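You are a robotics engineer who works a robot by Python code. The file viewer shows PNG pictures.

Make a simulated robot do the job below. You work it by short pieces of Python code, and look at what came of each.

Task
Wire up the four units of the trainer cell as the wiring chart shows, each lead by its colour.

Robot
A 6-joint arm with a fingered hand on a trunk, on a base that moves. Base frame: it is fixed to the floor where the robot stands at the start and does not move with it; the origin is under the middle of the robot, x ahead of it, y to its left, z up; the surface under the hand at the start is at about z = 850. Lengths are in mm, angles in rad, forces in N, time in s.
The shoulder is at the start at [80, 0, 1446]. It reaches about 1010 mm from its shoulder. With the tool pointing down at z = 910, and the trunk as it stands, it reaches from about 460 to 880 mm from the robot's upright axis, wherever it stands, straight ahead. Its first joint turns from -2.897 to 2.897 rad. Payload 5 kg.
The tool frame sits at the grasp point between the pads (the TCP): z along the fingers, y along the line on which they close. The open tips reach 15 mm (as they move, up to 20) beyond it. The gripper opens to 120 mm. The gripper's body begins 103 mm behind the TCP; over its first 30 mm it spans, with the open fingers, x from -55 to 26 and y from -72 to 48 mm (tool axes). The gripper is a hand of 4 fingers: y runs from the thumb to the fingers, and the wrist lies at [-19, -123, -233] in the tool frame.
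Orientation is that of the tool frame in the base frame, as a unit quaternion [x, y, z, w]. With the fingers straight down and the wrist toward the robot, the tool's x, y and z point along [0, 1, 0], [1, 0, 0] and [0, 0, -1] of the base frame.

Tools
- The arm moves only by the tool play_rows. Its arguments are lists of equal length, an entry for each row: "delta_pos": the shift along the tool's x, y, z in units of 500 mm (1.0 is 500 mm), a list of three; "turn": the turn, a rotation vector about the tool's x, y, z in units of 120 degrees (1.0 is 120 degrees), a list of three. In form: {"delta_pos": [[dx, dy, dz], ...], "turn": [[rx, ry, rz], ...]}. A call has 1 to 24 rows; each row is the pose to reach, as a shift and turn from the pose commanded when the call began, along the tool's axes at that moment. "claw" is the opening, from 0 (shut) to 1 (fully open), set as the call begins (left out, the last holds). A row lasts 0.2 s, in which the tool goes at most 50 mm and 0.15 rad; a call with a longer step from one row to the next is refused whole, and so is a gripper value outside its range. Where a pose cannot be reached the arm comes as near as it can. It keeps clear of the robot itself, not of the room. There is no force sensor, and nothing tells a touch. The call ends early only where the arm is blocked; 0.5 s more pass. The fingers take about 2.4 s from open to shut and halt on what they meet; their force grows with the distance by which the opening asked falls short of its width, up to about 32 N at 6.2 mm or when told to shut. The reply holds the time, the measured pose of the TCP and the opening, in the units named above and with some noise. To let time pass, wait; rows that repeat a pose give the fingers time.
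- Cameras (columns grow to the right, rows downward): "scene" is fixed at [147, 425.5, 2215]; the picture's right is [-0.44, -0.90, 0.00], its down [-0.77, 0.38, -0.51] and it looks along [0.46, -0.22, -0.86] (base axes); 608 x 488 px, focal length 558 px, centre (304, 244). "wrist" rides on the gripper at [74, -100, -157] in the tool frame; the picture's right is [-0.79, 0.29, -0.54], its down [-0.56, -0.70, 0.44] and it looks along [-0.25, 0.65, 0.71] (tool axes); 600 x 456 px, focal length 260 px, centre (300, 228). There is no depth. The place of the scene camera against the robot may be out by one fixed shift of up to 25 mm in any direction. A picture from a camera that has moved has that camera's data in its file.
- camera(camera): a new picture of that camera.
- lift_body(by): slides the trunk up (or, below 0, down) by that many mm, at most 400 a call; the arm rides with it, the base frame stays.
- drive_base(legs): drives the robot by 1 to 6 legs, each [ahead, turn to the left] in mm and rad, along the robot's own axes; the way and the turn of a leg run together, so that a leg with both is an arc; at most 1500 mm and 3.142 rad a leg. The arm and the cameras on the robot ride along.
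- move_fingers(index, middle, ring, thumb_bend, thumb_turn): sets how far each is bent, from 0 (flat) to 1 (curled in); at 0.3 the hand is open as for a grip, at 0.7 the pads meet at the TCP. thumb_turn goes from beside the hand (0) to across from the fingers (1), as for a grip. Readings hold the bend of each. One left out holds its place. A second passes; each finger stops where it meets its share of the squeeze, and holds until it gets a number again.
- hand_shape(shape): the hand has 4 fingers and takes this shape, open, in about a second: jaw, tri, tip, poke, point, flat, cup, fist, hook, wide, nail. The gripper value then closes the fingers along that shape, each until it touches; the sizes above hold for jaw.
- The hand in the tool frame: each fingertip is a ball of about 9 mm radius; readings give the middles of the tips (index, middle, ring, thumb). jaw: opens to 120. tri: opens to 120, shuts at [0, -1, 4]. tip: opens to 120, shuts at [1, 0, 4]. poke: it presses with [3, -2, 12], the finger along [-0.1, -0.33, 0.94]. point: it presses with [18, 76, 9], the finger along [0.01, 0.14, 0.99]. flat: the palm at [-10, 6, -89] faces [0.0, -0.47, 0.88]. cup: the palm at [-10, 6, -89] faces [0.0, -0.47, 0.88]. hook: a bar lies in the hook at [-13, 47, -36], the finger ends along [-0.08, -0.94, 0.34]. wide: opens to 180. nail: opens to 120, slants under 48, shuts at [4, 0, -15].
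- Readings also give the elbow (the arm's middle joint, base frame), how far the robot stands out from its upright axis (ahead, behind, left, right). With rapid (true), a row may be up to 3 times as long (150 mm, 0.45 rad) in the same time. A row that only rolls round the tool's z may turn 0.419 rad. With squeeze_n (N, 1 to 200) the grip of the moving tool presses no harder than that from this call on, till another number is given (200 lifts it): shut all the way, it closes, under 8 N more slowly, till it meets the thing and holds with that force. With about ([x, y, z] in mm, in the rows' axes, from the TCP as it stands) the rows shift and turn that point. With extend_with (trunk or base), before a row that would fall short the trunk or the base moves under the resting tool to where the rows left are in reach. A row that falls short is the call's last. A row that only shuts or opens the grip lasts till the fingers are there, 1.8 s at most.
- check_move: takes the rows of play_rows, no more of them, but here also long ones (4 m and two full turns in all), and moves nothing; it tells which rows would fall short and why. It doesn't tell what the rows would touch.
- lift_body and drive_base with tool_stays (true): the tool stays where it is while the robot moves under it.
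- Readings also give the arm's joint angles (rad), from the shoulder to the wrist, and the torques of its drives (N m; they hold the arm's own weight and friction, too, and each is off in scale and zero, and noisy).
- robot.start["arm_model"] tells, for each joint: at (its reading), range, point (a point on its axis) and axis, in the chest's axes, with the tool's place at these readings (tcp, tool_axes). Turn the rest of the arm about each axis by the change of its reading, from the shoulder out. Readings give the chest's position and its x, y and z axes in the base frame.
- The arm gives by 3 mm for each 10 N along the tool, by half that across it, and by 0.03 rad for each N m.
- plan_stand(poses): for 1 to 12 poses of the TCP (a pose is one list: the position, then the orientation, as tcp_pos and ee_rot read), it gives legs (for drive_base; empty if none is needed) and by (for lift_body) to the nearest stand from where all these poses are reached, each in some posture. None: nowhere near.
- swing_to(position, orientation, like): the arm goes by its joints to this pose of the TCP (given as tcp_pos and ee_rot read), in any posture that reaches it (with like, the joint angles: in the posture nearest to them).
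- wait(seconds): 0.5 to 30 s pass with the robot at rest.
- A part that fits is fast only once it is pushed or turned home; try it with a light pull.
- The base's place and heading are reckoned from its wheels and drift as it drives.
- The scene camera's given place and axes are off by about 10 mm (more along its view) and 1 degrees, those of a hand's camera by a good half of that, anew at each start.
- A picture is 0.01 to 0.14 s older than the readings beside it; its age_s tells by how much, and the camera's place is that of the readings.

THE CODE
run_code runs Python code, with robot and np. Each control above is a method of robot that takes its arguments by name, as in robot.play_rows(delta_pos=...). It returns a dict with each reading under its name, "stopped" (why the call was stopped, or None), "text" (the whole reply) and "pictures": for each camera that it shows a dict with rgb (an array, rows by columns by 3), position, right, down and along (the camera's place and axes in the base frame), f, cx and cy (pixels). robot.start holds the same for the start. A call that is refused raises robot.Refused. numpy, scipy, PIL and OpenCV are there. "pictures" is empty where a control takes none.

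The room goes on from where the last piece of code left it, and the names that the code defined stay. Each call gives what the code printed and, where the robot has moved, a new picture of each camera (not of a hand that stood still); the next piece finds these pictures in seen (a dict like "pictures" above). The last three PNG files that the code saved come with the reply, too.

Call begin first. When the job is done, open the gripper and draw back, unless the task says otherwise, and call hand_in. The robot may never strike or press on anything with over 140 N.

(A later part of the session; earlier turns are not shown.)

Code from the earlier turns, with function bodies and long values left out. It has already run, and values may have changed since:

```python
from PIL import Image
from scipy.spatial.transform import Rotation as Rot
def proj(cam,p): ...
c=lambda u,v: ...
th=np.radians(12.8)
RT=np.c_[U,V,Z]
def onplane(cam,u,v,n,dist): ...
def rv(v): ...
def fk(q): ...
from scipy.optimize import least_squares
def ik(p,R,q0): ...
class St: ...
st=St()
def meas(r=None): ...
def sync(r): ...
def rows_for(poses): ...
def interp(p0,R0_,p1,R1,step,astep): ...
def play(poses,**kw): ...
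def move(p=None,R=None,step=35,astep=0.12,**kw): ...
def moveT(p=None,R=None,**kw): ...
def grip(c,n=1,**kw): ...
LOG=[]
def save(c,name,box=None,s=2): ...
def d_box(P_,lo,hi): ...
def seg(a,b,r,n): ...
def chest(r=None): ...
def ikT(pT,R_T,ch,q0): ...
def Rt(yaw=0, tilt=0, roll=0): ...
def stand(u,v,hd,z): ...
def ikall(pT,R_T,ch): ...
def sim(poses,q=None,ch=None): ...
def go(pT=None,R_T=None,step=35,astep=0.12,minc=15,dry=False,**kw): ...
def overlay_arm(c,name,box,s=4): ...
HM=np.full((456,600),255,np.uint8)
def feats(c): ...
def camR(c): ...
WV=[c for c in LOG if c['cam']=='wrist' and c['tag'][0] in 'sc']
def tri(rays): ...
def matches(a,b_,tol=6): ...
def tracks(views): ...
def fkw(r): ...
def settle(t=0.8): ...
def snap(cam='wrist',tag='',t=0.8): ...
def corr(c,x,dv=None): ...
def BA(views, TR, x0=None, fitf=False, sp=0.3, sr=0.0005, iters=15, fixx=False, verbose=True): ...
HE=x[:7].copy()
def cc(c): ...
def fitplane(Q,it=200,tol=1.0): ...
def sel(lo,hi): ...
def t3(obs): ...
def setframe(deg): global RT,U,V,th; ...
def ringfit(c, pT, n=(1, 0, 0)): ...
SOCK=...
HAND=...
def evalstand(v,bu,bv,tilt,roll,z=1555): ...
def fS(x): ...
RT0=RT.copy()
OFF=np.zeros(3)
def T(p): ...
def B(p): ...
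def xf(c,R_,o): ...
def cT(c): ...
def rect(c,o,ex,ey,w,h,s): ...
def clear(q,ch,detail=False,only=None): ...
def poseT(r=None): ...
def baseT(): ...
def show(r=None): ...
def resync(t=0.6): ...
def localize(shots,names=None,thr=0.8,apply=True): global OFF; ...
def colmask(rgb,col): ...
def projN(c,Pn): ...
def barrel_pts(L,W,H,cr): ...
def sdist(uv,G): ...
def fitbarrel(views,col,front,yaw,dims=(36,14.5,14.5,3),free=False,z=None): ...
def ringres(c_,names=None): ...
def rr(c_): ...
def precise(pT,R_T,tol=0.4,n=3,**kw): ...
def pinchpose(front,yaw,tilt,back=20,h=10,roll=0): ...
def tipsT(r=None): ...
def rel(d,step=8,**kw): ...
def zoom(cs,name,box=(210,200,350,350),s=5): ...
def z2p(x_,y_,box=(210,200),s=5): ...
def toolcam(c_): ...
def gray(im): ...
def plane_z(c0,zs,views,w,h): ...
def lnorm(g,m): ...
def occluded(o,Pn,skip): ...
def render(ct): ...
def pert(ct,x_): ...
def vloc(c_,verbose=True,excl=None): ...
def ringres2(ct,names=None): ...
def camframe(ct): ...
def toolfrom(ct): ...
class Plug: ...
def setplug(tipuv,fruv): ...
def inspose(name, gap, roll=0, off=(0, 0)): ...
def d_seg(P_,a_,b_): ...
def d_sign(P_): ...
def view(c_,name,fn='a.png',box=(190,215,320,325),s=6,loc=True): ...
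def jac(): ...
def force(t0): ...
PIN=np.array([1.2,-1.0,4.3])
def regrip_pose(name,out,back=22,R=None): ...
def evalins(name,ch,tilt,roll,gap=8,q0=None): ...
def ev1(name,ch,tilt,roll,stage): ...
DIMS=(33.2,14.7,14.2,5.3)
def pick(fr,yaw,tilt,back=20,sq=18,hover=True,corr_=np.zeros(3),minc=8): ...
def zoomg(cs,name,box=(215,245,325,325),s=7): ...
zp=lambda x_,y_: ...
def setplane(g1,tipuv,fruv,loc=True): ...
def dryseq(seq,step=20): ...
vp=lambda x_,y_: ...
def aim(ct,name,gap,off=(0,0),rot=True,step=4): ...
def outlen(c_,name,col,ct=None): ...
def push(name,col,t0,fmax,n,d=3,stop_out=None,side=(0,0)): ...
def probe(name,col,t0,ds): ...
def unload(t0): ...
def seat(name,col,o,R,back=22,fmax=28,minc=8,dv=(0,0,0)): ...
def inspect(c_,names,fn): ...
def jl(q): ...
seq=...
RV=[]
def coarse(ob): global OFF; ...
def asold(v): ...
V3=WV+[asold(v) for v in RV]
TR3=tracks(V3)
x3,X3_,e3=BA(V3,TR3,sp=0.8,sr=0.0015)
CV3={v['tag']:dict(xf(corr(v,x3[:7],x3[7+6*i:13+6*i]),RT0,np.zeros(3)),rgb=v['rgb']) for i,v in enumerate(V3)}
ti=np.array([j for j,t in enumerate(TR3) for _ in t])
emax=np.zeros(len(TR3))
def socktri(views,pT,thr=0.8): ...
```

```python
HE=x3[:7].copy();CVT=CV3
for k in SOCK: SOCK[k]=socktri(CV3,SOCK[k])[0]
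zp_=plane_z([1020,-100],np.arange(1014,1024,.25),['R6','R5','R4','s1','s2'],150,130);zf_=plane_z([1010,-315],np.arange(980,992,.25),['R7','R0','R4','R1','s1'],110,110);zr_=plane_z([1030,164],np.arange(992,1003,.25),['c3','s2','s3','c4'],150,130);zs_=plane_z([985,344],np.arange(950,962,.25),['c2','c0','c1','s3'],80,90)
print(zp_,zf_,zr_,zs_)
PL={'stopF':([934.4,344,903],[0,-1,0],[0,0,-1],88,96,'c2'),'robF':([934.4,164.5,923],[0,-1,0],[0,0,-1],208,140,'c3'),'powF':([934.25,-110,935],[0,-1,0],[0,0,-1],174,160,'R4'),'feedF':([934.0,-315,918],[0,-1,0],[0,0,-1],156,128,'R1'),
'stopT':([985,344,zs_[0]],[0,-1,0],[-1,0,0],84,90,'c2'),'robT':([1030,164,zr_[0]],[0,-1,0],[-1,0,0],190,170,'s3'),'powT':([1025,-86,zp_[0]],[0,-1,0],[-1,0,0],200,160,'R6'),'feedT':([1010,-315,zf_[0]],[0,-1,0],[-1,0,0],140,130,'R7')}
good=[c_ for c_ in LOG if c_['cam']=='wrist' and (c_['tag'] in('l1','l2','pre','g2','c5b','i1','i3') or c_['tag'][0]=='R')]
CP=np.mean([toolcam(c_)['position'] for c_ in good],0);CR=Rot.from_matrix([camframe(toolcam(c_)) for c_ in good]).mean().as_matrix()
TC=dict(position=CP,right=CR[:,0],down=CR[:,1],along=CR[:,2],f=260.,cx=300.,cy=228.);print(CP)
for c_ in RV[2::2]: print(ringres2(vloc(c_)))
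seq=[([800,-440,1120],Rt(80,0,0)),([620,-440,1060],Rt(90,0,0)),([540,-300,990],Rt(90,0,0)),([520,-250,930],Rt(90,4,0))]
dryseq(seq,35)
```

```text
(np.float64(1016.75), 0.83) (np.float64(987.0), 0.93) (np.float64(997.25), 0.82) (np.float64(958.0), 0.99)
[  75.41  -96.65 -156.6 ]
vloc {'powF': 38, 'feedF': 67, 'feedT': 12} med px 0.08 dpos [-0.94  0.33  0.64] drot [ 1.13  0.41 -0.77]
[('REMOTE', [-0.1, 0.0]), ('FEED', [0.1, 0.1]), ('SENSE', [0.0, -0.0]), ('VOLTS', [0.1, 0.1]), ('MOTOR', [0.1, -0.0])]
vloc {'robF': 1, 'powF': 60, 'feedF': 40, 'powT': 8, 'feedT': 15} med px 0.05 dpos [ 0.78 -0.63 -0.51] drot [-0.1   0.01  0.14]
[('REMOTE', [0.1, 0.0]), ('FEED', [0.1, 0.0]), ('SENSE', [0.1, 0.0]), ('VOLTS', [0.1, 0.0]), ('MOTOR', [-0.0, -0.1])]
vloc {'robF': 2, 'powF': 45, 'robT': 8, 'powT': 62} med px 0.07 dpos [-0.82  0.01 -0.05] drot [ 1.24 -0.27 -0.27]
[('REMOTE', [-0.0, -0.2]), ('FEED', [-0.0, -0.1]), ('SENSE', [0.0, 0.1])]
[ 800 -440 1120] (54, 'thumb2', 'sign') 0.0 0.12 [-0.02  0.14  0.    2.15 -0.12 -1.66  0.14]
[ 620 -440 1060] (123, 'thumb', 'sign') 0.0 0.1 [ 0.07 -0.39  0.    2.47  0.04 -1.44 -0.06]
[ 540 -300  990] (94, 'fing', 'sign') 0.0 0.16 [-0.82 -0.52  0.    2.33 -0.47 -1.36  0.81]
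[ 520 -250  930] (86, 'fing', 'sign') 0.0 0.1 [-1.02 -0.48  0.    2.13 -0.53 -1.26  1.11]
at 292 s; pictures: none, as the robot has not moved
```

```python
resync()
def chk(seq):
    dp,tr=rows_for([(B(p),RT@R) for p,R in seq]);r=robot.check_move(delta_pos=dp,turn=tr);print(r['text'])
pg,Rg=pinchpose([539,-170],88,4)
chk(seq+[(pg,Rg)])
```

```text
would fall short: row 2, 3, 4, 5 (row 2: the arm would meet the robot's body; short by 26.0 mm and 0.017 rad; another posture of the arm reaches the last pose; with extend_with the robot looks for a place from which the rows are in reach)
fingertips at the last pose, as now bent (base frame): [[576.0, -73.0, 860.0], [551.0, -95.0, 919.0], [551.0, -117.0, 927.0], [530.0, -82.0, 860.0]]
at 292 s; pictures: scene, wrist
```

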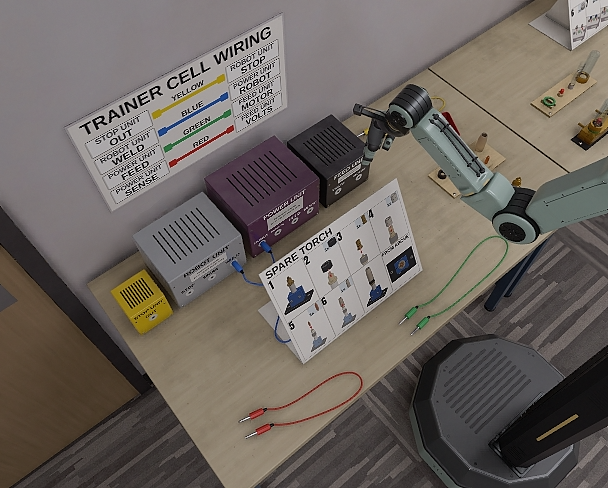

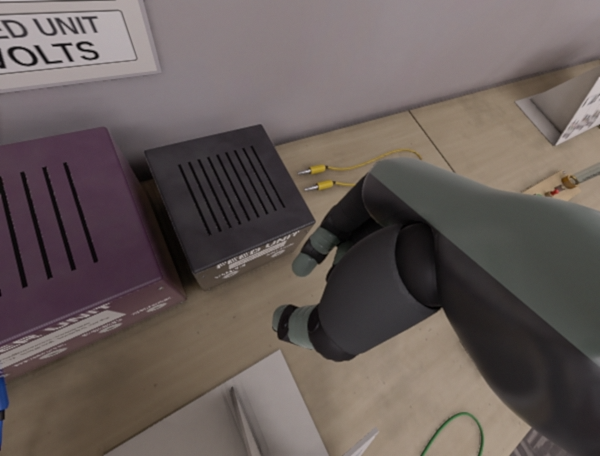

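```python
go([860,-440,1120],Rt(80,0,0));resync()
r=robot.drive_base(legs=[[-170,0]]);print(r['stopped']);resync();show()
a=snap('wrist','lo',0);localize([a],thr=0.75)
seq=[([620,-440,1060],Rt(90,0,0)),([540,-330,990],Rt(90,0,0)),([520,-265,915],Rt(90,4,0))]
dryseq(seq,35);chk(seq+[(pg,Rg)])
```

```text
None
t 297.4 None tcp [ 686.9  -439.94 1120.09] err [0. 0. 0.] rot err mrad [0. 0. 0.] w 25.8 q [-0.01  0.27  0.    1.97 -0.11 -1.6   0.15] base [  47.77 -444.9 ] -0.012723851180382533 cz 1553.9
loc n 2 ['MOTOR', 'VOLTS'] shift [-3.02  0.6  -0.1 ] deg 0.02 rms px 0.04
loc n 2 ['MOTOR', 'VOLTS'] shift [ 0.05  0.02 -0.07] deg 0.01 rms px 0.04
[ 620 -440 1060] (135, 'fing', 'sign') 0.0 0.07 [ 0.04  0.05  0.    2.07  0.02 -1.47 -0.03]
[ 540 -330  990] (100, 'fing', 'sign') 0.0 0.09 [-0.32 -0.17  0.    2.08 -0.2  -1.3   0.31]
[ 520 -265  915] (71, 'thumb2', 'table') 0.0 0.09 [-0.49 -0.19  0.    1.87 -0.27 -1.09  0.57]
every row is in reach
fingertips at the last pose, as now bent (base frame): [[573.0, -72.0, 859.0], [548.0, -94.0, 919.0], [548.0, -116.0, 927.0], [527.0, -82.0, 860.0]]
at 297 s; pictures: scene, wrist
```

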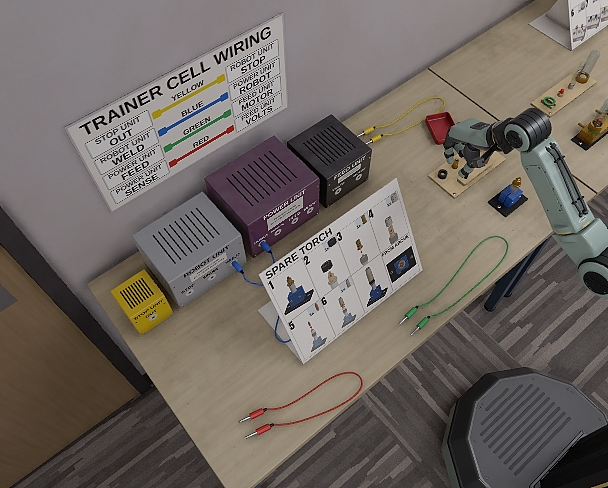

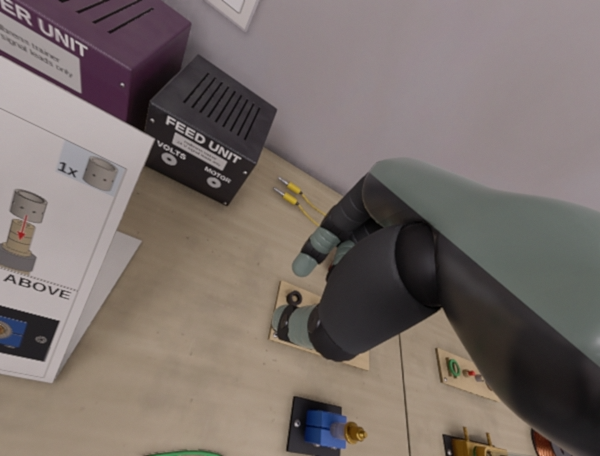

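```python
for p,R in seq: go(p,R)
a=snap('wrist','gv',1.0);ct=cT(a)
def topview(ct,c0,fn,w=160,h=160,s=5):
    im=(255*(rect(ct,[c0[0],c0[1],856.3],[0,-1,0],[1,0,0] if False else [-1,0,0],w,h,s)/255.)**0.8).astype(np.uint8);Image.fromarray(im).save(fn)
    return lambda x_,y_:np.array([c0[0]-(y_/s-h/2),c0[1]-(x_/s-w/2),856.3])
tv=topview(ct,[520,-200],'a.png')
for fr in([539,-170,856.3],[498,-172,856.3]): print(fitbarrel([ct],'green',fr,88,dims=DIMS,z=856.3))
```

```text
(array([ 536.57, -170.61,  856.3 ]), np.float64(94.49259826872931), (33.2, 14.7, 14.2, 5.3))
(array([ 497.21, -173.62,  856.3 ]), np.float64(94.550563670013), (33.2, 14.7, 14.2, 5.3))
at 302 s; pictures: scene, wrist, a.png
```

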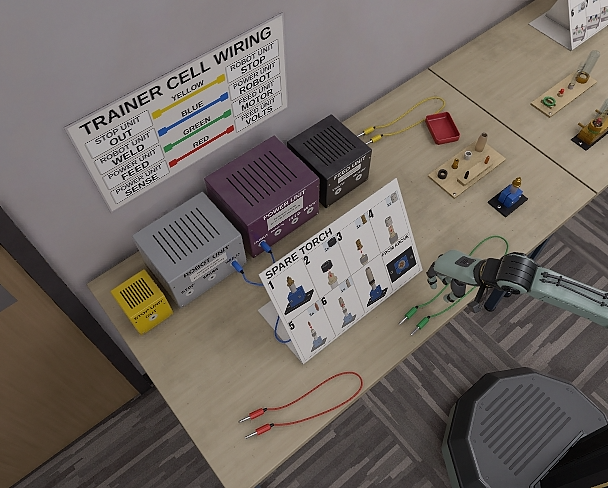

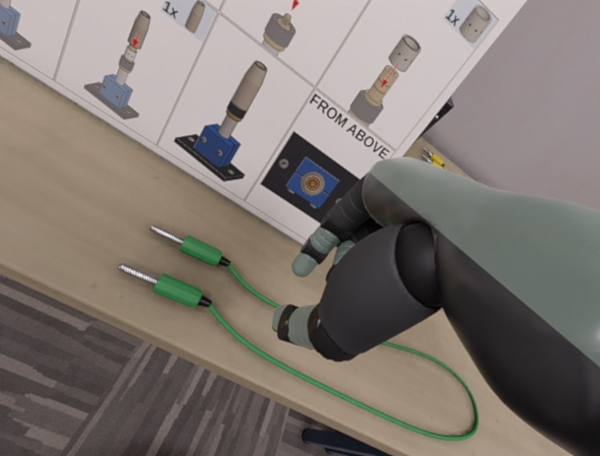

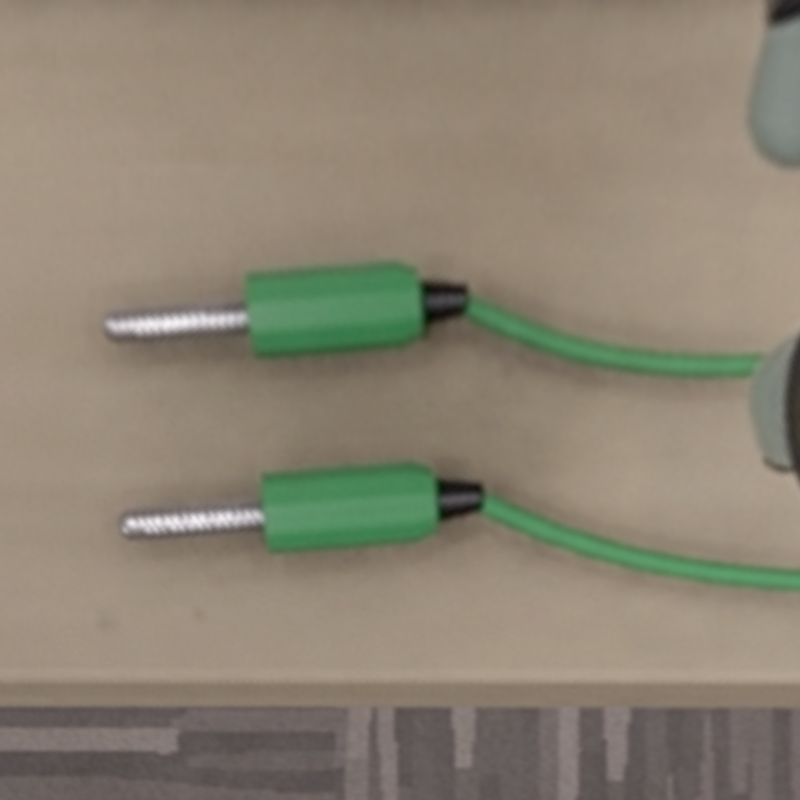

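```python
resync();grip(0.22)
g0,g1,g2=pick([536.6,-170.6],94.5,4)
zoomg([g1,g2],'a.png',(215,225,325,325))
```

```text
down [-2.03 -0.58 -0.64] F [ 3.49 -0.16 -4.41]
9.2 [2.5, 13.7, 5.2] [-0.6, -13.9, 3.4]
9.2 [2.5, 13.7, 5.2] [-0.1, -13.6, 3.3]
at 317 s; pictures: scene, wrist, a.png
```

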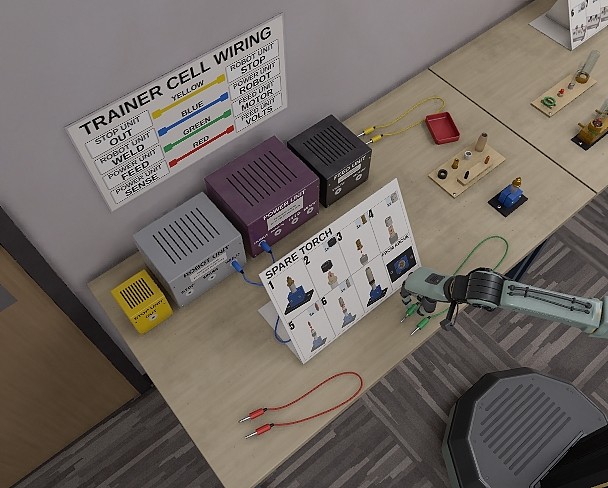

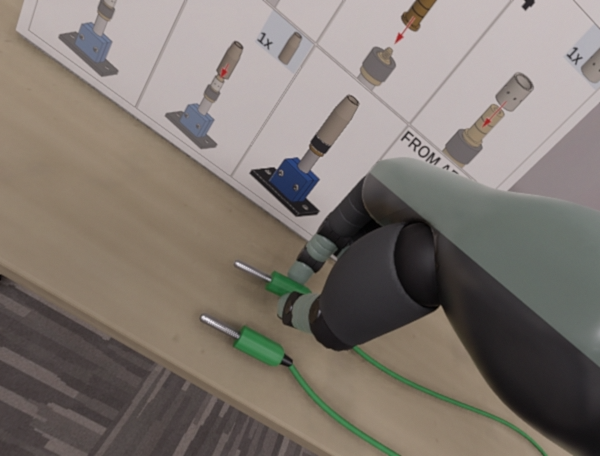

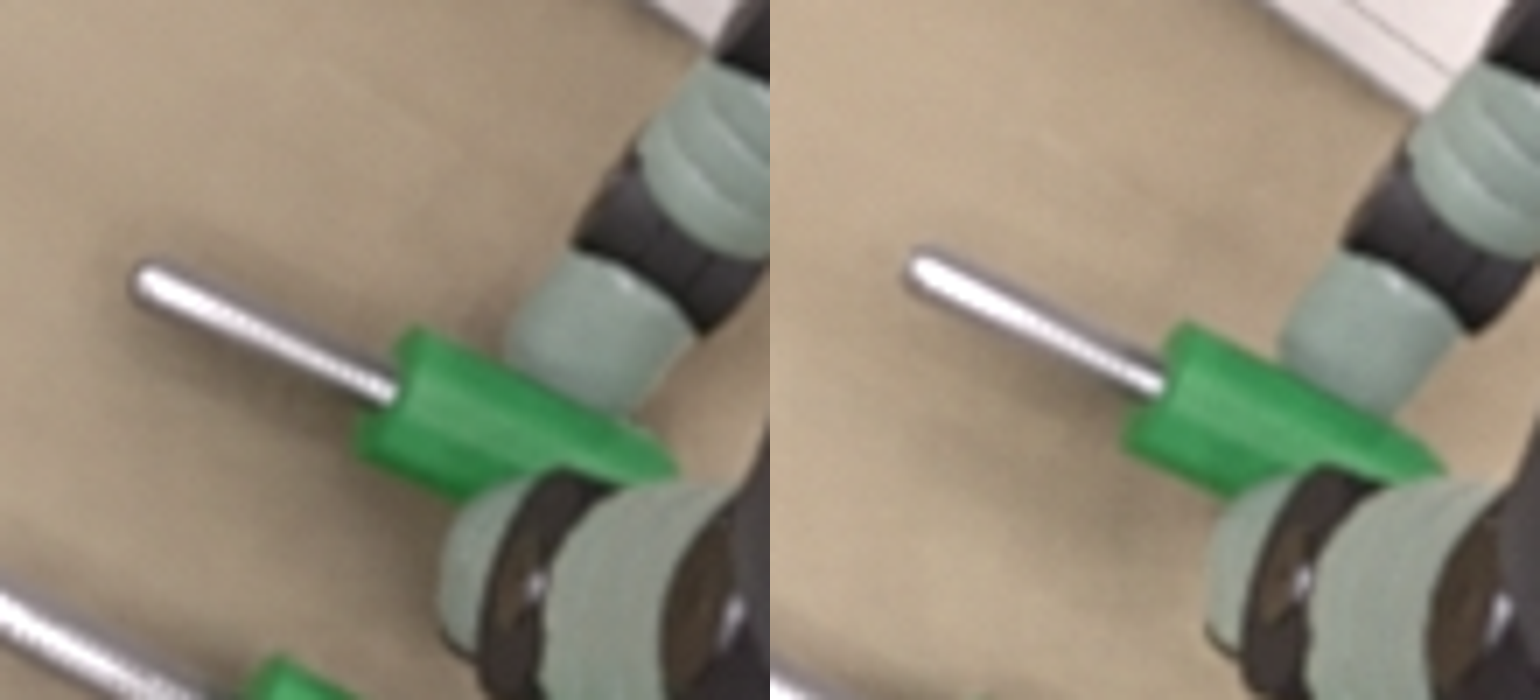

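```python
zq=lambda x_,y_:(215+(x_%770)/7,225+y_/7)
setplane(g1,zq(128,272),zq(386,388),loc=False);setplug(zq(132,260),zq(386,384))
resync()
seq=[([545,-230,980],Rt(92,4,0)),([590,-380,1060],Rt(85,4,0)),([700,-440,1000],Rt(60,4,5))]
dryseq(seq);chk(seq)
for p,R in seq: go(p,R,step=25)
a=snap('wrist','c');zoomg([g2,a],'a.png',(215,225,325,325))
```

```text
in hand: tip [51.42 -4.84 13.19] front [21.68 -1.77 10.92] len 30.0 axis [ 0.99 -0.1   0.08]
in hand: tip [51.68 -3.43 13.22] front [21.85 -1.36 10.94] len 30.0 axis [ 0.99 -0.07  0.08]
[ 545 -230  980] (50, 'fing', 'sign') 0.0 0.06 [-0.53 -0.08  0.    1.96 -0.25 -1.28  0.52]
[ 590 -380 1060] (89, 'fing', 'sign') 0.0 0.05 [-0.11 -0.03  0.    2.15 -0.07 -1.48  0.21]
[ 700 -440 1000] (108, 'fing', 'sign') 0.0 0.08 [-0.05  0.23  0.    1.67 -0.25 -1.4   0.58]
every row is in reach
fingertips at the last pose, as now bent (base frame): [[771.0, -288.0, 997.0], [755.0, -302.0, 1071.0], [747.0, -323.0, 1079.0], [744.0, -282.0, 1001.0]]
at 325 s; pictures: scene, wrist, a.png
```

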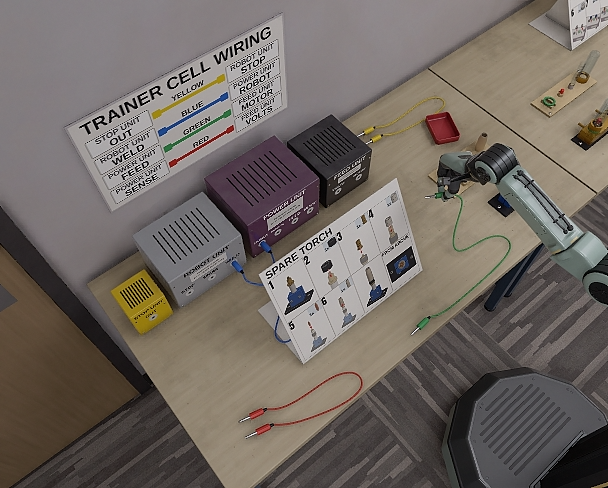

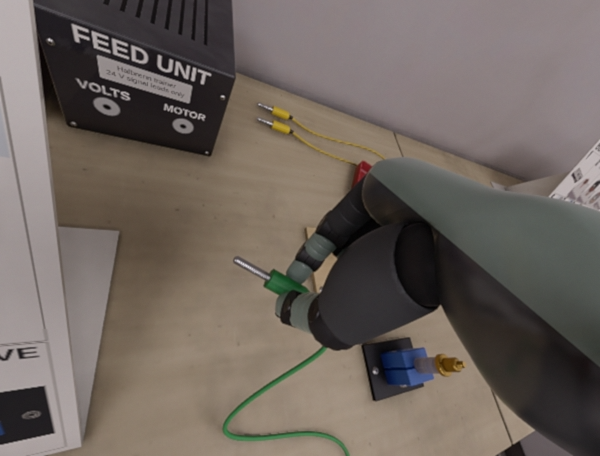

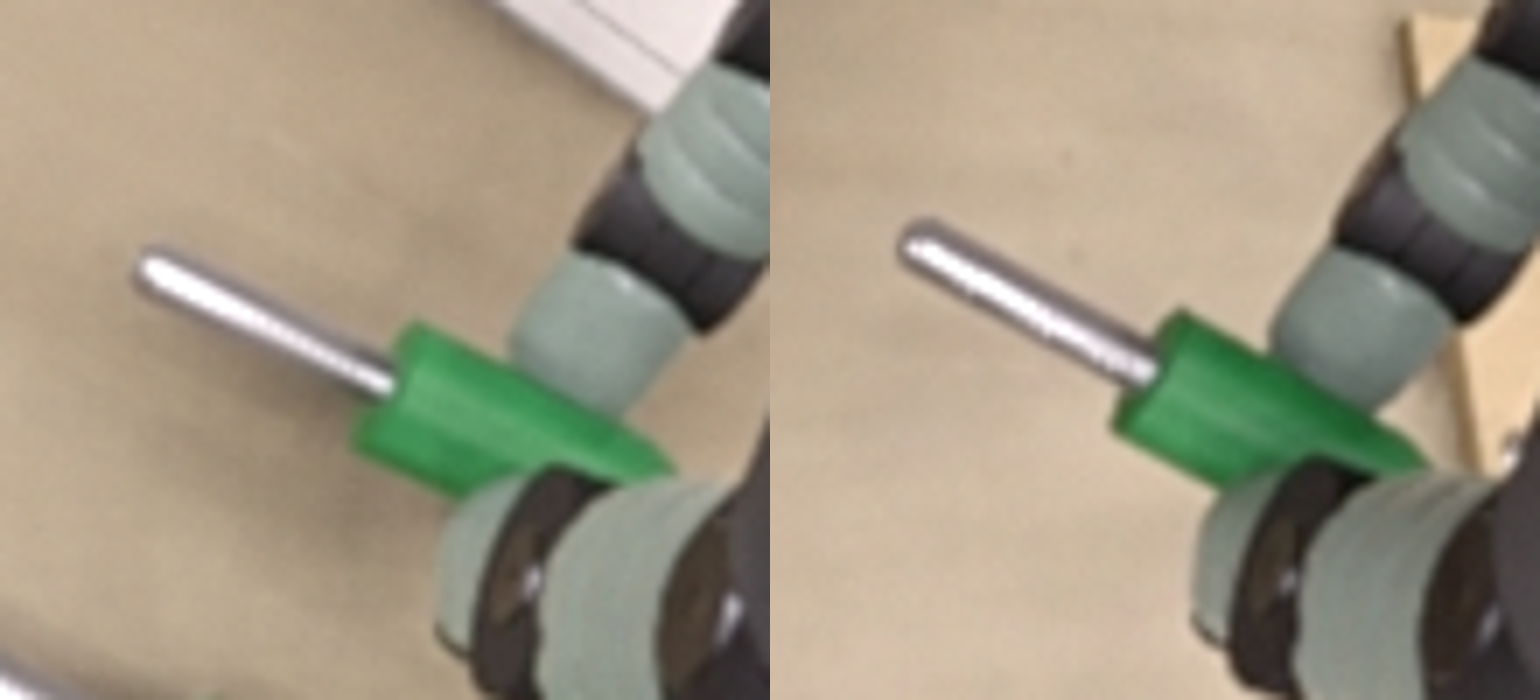

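```python
def ev2(name,ch,tilt,roll,backs):
    R=Rt(0,tilt,roll);q=[0,0.6,0,0.7,-0.5,-1,1.7];o=[]
    for back,up in backs:
        p=SOCK[name]+[-back,0,0]+rv([np.radians(roll),0,0])@[0,0,up]-R@PIN
        q,e=ikT(p,R,ch,q)
        if e>1: o.append(None);continue
        cl=clear(q,ch,1);o.append((round(float(q[3]),2),clear(q,ch,only=1)[0],[c_[:2] for c_ in cl if c_[1] in('cam','palm') and c_[2]!='sign'][:1]))
    return o
for name,bus in(('FEED',(210,225,240)),('SENSE',(185,200,215))):
  for bu in bus:
    ch=stand(bu,-445,0,1555)
    print(name,bu,ev2(name,ch,4,28,[(58,6),(35,6)]),ev2(name,ch,10,28,[(36,0),(10,0)]))
```

```text
FEED 210 [(0.44, 39, [(38, 'palm')]), None] [(0.21, 36, [(29, 'palm')]), None]
FEED 225 [(0.62, 37, [(38, 'palm')]), (0.21, 59, [(16, 'palm')])] [(0.54, 30, [(28, 'palm')]), None]
FEED 240 [(0.74, 33, [(38, 'palm')]), (0.54, 49, [(15, 'palm')])] [(0.68, 26, []), (0.35, 49, [(2, 'palm')])]
SENSE 185 [(0.5, 39, [(39, 'palm')]), None] [(0.38, 33, []), None]
SENSE 200 [(0.67, 34, [(39, 'palm')]), (0.34, 54, [(16, 'palm')])] [(0.6, 27, []), None]
SENSE 215 [(0.79, 31, [(39, 'palm')]), (0.59, 45, [(16, 'palm')])] [(0.73, 24, []), (0.46, 43, [])]
at 325 s; pictures: none, as the robot has not moved
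```

```python
resync();go([640,-440,990],Rt(60,4,5),step=20);resync()
r=robot.drive_base(legs=[[236-baseT()[0][0]+2,0]]);print(r['stopped']);resync();show()
go([800,-420,990],Rt(60,4,10),step=20)
a=snap('wrist','lo',1.0);localize([a],thr=0.75);show();ct=vloc(a)
```

```text
None
t 329.8 None tcp [ 827.75 -437.66  992.56] err [0. 0. 0.] rot err mrad [0. 0. 0.] w 9.2 q [-0.06  0.09  0.    1.83 -0.25 -1.43  0.58] base [ 233.79 -442.53] 0.18156335124391876 cz 1554.8
loc n 2 ['MOTOR', 'VOLTS'] shift [ 2.32 -1.26  0.19] deg 0.01 rms px 0.04
loc n 2 ['MOTOR', 'VOLTS'] shift [-0.06 -0.02  0.12] deg 0.0 rms px 0.02
t 331.8 None tcp [ 797.28 -418.36  989.25] err [-0.77 -0.11 -0.44] rot err mrad [-1. -1.  1.] w 9.2 q [-0.08  0.07  0.    1.88 -0.21 -1.52  0.6 ] base [ 231.84 -440.7 ] 0.1733852261695848 cz 1554.3
vloc {'feedF': 102, 'feedT': 42} med px 0.13 dpos [ 0.09 -0.59 -0.02] drot [1.59 0.21 1.24]
at 332 s; pictures: scene, wrist
```

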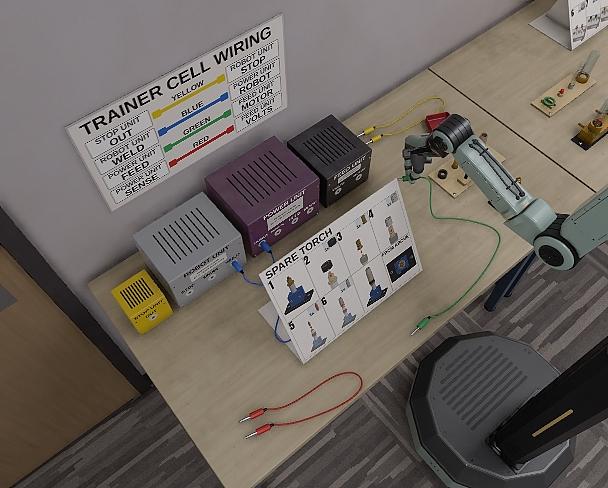

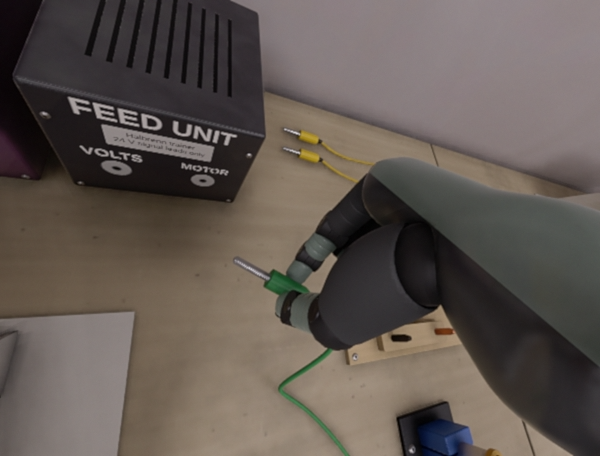

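```python
def touchdown(xy,yaw,tilt):
    pg,Rg=pinchpose(xy,yaw,tilt,back=0,h=11.5)
    go(pg+[0,0,40],Rg,step=20);precise(pg+[0,0,12],Rg,step=10,tol=1.2,n=1)
    b0=snap('wrist','t0',0);t0=np.array(st.r['joint torques'])
    rel([0,0,-9],step=3);settle(0.5)
    for k in range(5):
        z0=poseT()[0][2];F=force(t0)
        if F[2]<-2.5 or z0<pg[2]-1.5: break
        rel([0,0,-1.5]);settle(0.5)
    print('down',poseT()[0]-pg,'F',force(t0))
    b1=snap('wrist','t1',0.5);rel([0,0,18],step=4);b2=snap('wrist','t2',1.0)
    return b0,b1,b2
resync();b0,b1,b2=touchdown([840,-420],45,4)
zoomg([b0,b1],'a.png',(215,225,325,325));zoomg([b1,b2],'b.png',(215,225,325,325))
```

```text
NOT MOVED (6, 'cam', 'sign') 0.0 0.11 [-0.19  0.1   0.    1.54 -0.52 -1.24  1.08]
Traceback (most recent call last):
  File "code66", line 14, in <module>
    resync();b0,b1,b2=touchdown([840,-420],45,4)
                      ~~~~~~~~~^^^^^^^^^^^^^^^^^
  File "code66", line 4, in touchdown
    go(pg+[0,0,40],Rg,step=20);precise(pg+[0,0,12],Rg,step=10,tol=1.2,n=1)
    ~~^^^^^^^^^^^^^^^^^^^^^^^^
  File "code6", line 16, in go
    if not dry: raise RuntimeError('unsafe')
                ^^^^^^^^^^^^^^^^^^^^^^^^^^^^
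RuntimeError: unsafe
at 332 s; pictures: scene, wrist
```

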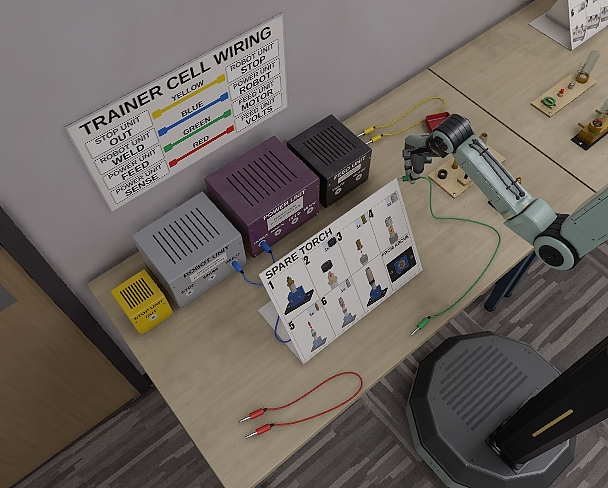

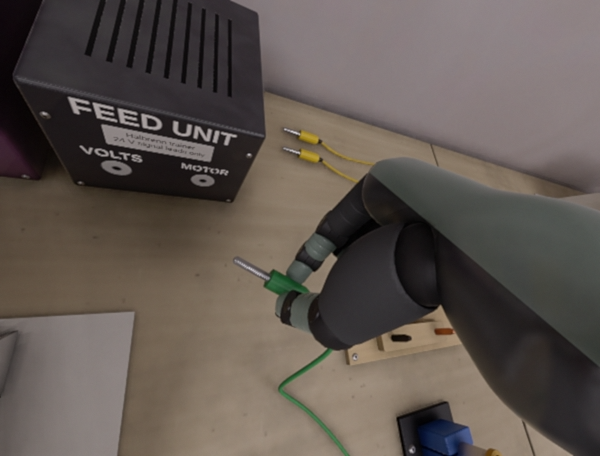

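```python
resync();b0,b1,b2=touchdown([865,-462],55,4)
zoomg([b0,b1],'a.png',(215,225,325,325));zoomg([b1,b2],'b.png',(215,225,325,325))
```

```text
down [ 1.07 -1.73 -1.26] F [-1.01  0.78 -2.51]
at 344 s; pictures: scene, wrist, a.png, b.png
```

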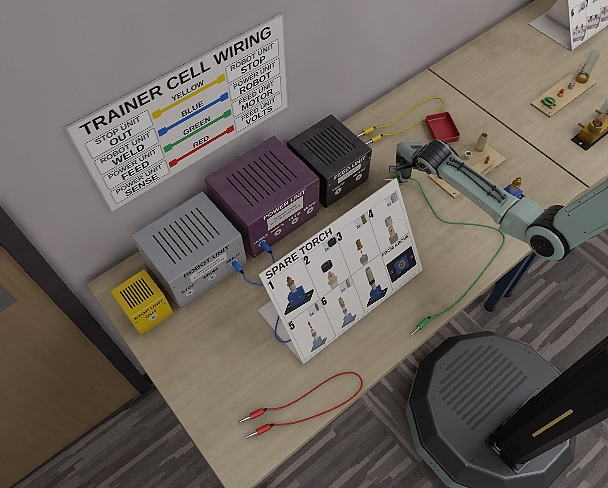

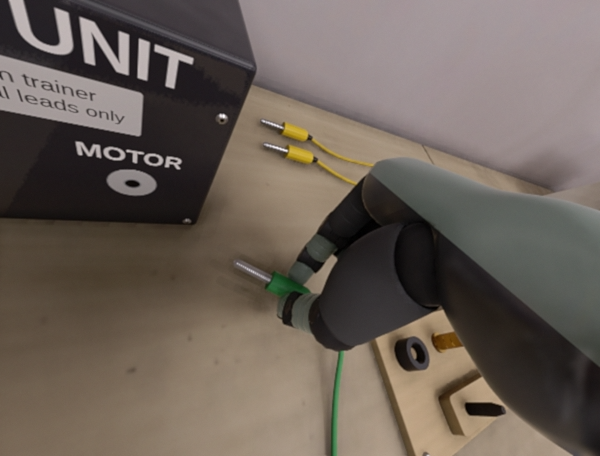

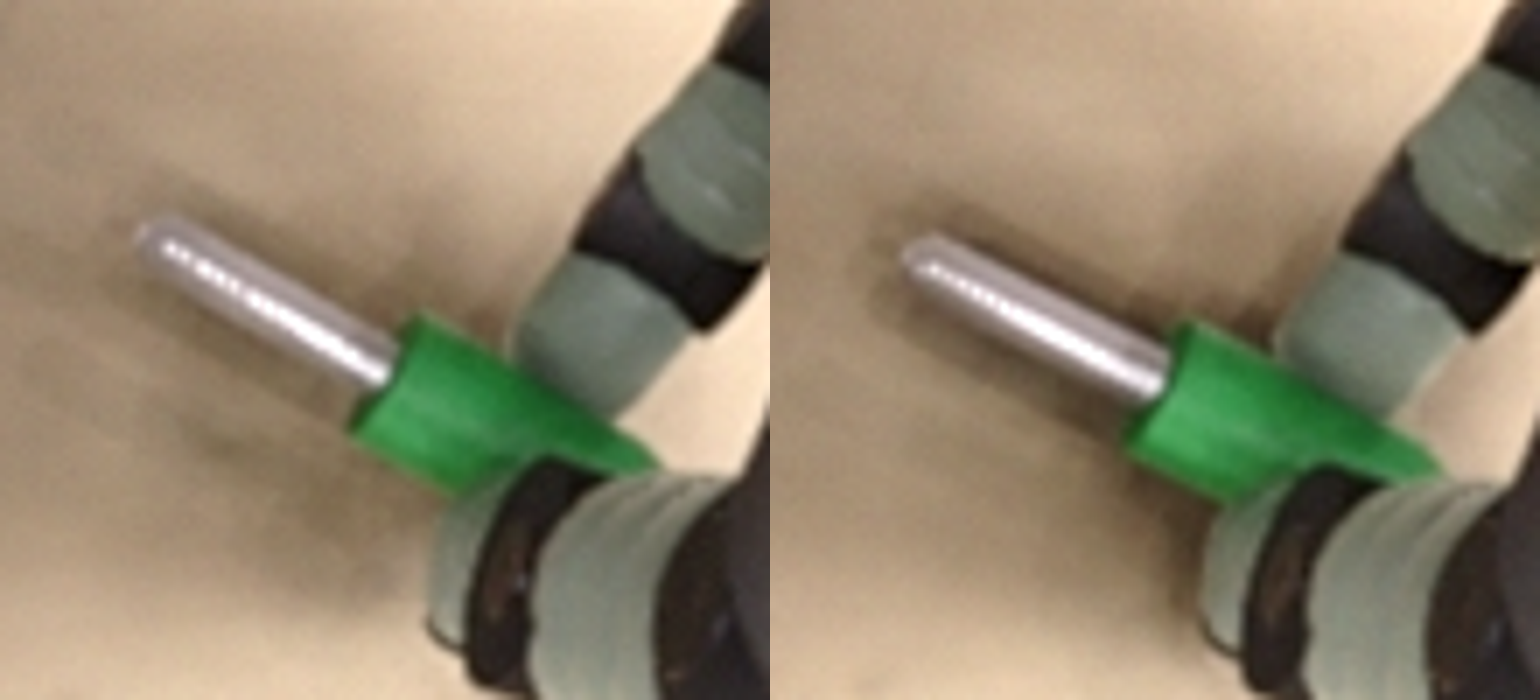

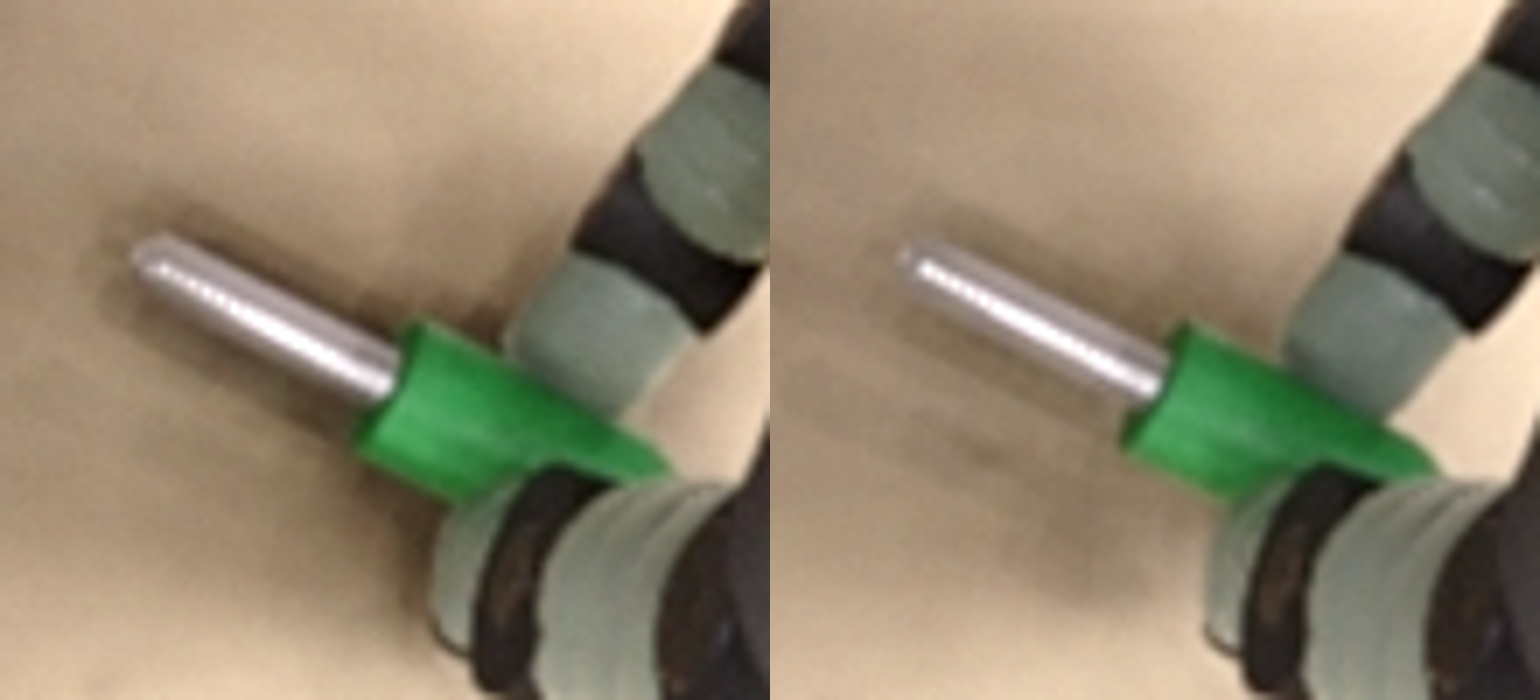

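```python
rel([0,0,-16],step=4);grip(0.22,2);settle(0.5);resync()
go(poseT()[0]+[-10,-10,50],None,step=15);go([825,-490,935],Rt(65,4,0),step=15)
robot.hand_shape(shape='tri');grip(0.22);a=snap('wrist','gv',1.0);resync(0.5)
ct=vloc(a);tv=topview(ct,[865,-462],'a.png',120,120,6)
fr,yaw,_=fitbarrel([ct],'green',[877,-445,856.3],56,dims=DIMS,z=856.3);print(fr,yaw,st.r['fingertips'],st.r['grip_width'])
```

```text
vloc {'feedF': 156, 'feedT': 13} med px 0.28 dpos [-1.13 -0.23  1.42] drot [-1.57 -0.6  -1.34]
[ 878.31 -447.83  856.3 ] 56.006227038680535 [[11.2, 22.3, 5.5], [-10.3, 21.5, 4.6], [-32.7, -7.9, -66.0], [-0.1, -23.0, 2.6]] 26.0
at 356 s; pictures: scene, wrist, a.png
```

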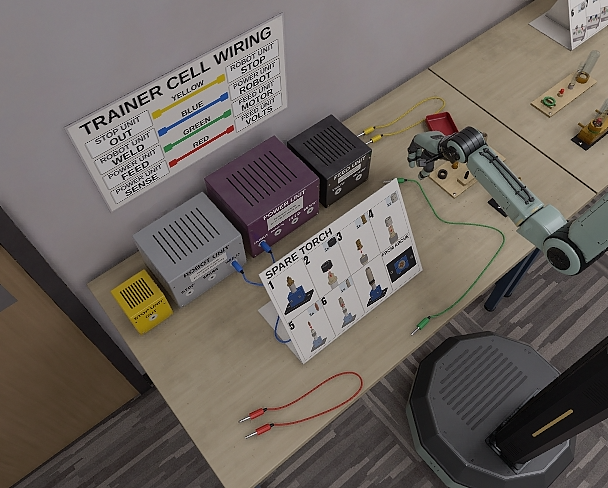

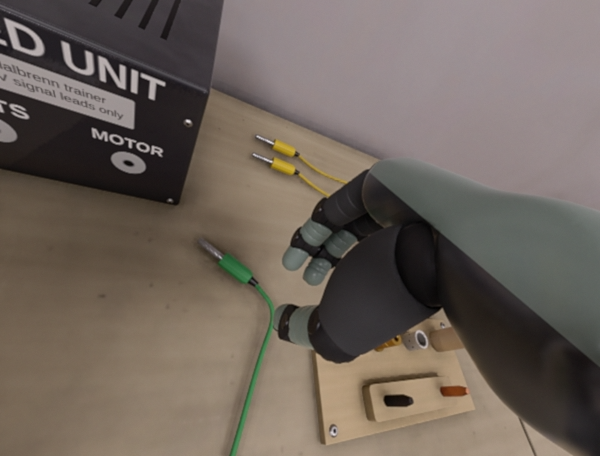

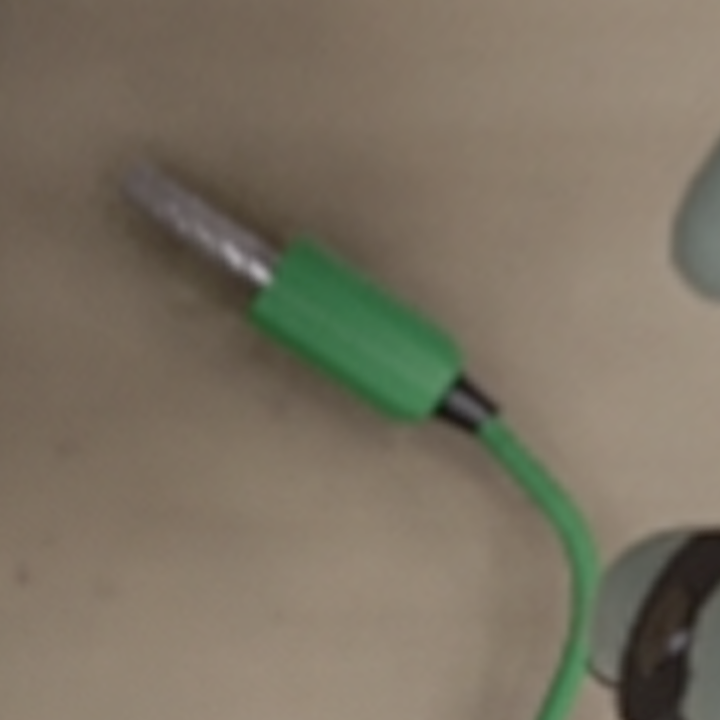

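```python
g0,g1,g2=pick(fr[:2]+[1,0],yaw,3,back=15,sq=20)
print(st.r['fingertips'])
zoomg([g0,g1],'b.png',(215,225,325,325));zoomg([g1,g2],'a.png',(215,225,325,325))
```

```text
down [ 0.58  1.11 -1.29] F [ 1.96  0.23 -5.03]
10.1 [11.3, 12.1, 4.6] [0.1, -16.1, 3.1]
10.0 [11.3, 12.1, 4.6] [0.1, -16.1, 3.1]
[[11.3, 12.1, 4.6], [-10.3, 12.7, 3.9], [-33.2, -4.7, -77.5], [0.1, -16.1, 3.1]]
at 370 s; pictures: scene, wrist, b.png, a.png
```

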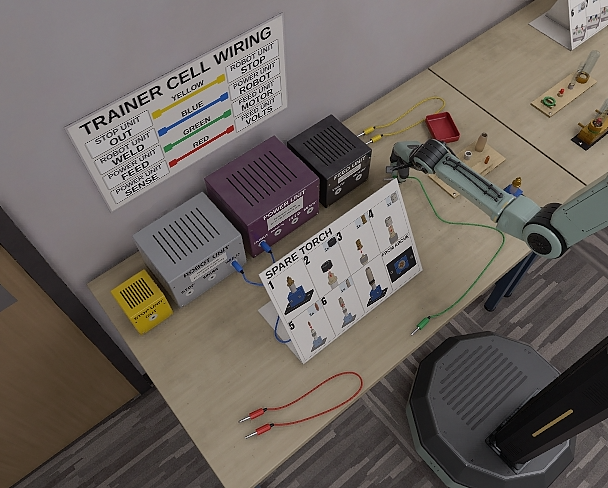

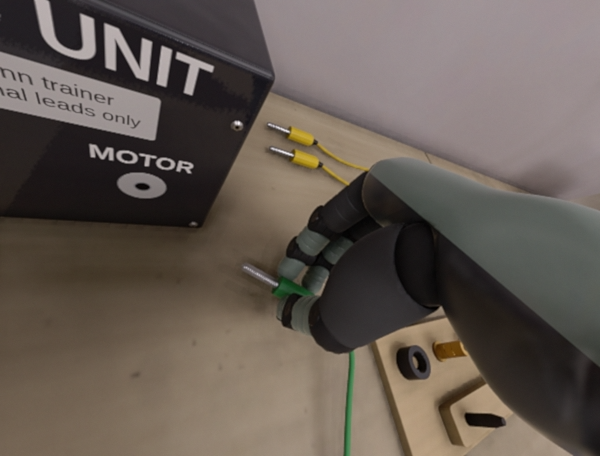

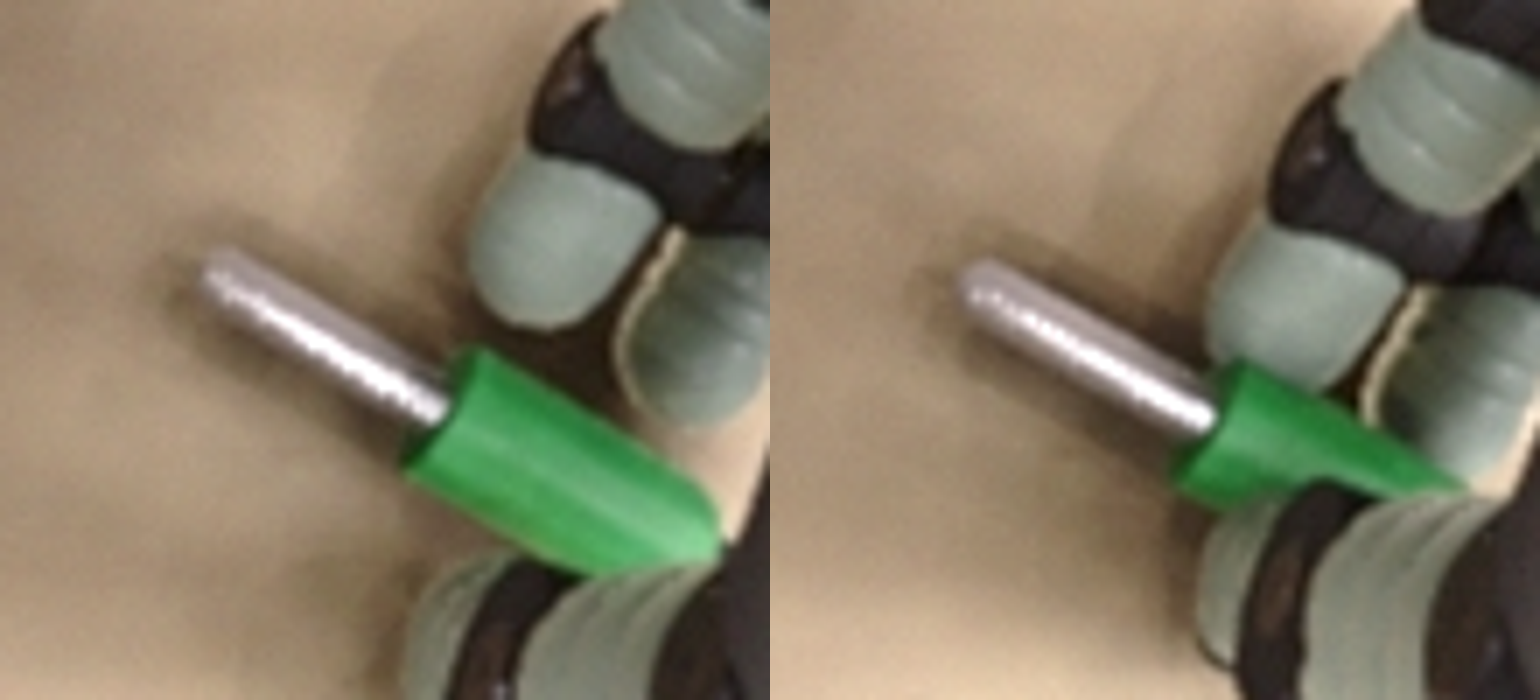

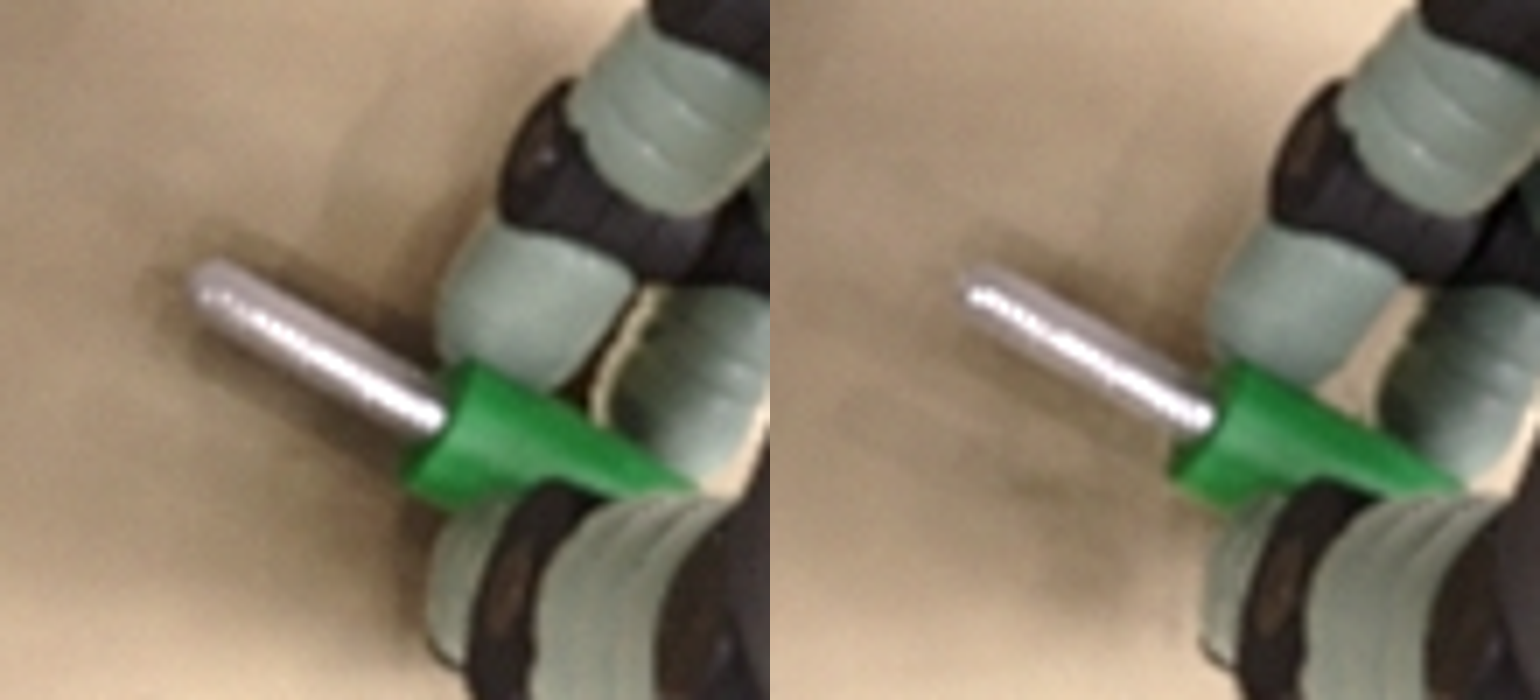

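```python
HAND['fing']=np.vstack([seg([x,35,-100],[x,48,-50],13,3) for x in(15,-12,-38)]+[seg([x,48,-50],[x,28,-18],12,3) for x in(13,-12)])
setplane(g1,zq(188,272),zq(434,421));setplug(zq(185,276),zq(432,422))
resync()
p_,R_=inspose('FEED',10,28)
seq=[([865,-462,940],poseT()[1]),([870,-440,950],Rt(20,3,28)),([p_[0]-5,-400,p_[2]+45],R_),([p_[0]-5,-250,p_[2]+45],R_),(p_+[-3,0,40],R_),(p_,R_),(p_+[26,0,0],R_)]
dryseq(seq);chk(seq)
```

```text
vloc {'feedF': 121} med px 0.82 dpos [-1.1  -0.65  0.34] drot [ 0.96 -1.52 -1.56]
in hand: tip [46.42 -2.63 10.66] front [15.85 -3.1   9.15] len 30.6 axis [1.   0.02 0.05]
in hand: tip [46.5  -3.2  10.67] front [16.02 -3.32  9.16] len 30.5 axis [1.   0.   0.05]
[ 865 -462  940] (45, 'fing', 'wood') 0.0 0.05 [-0.05  0.13  0.    1.61 -0.36 -1.2   0.7 ]
[ 870 -440  950] (40, 'fing', 'wood') 0.0 0.07 [ 0.02  0.38  0.    1.38 -0.13 -1.66  1.21]
[ 872. -400.  948.] (46, 'fing', 'wood') 0.0 0.11 [-0.07  0.38  0.    1.36 -0.16 -1.71  1.65]
[ 872. -250.  948.] (37, 'fing', 'feed') 0.0 0.04 [-0.34  0.47  0.    1.22 -0.16 -1.7   1.92]
[ 874. -123.  943.] (35, 'fing', 'feed') 0.0 0.07 [-0.54  0.65  0.    0.89 -0.16 -1.59  2.14]
[ 877. -123.  903.] (32, 'fing', 'pow') 0.0 0.08 [-0.53  0.71  0.    0.67 -0.16 -1.42  2.16]
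[ 903. -123.  903.] (6, 'fing', 'pow') 0.0 0.26 [-0.51  0.9   0.    0.28 -0.17 -1.23  2.17]
every row is in reach
fingertips at the last pose, as now bent (base frame): [[907.0, 60.0, 895.0], [886.0, 54.0, 894.0], [864.0, 27.0, 974.0], [891.0, 81.0, 909.0]]
at 370 s; pictures: scene, wrist
```

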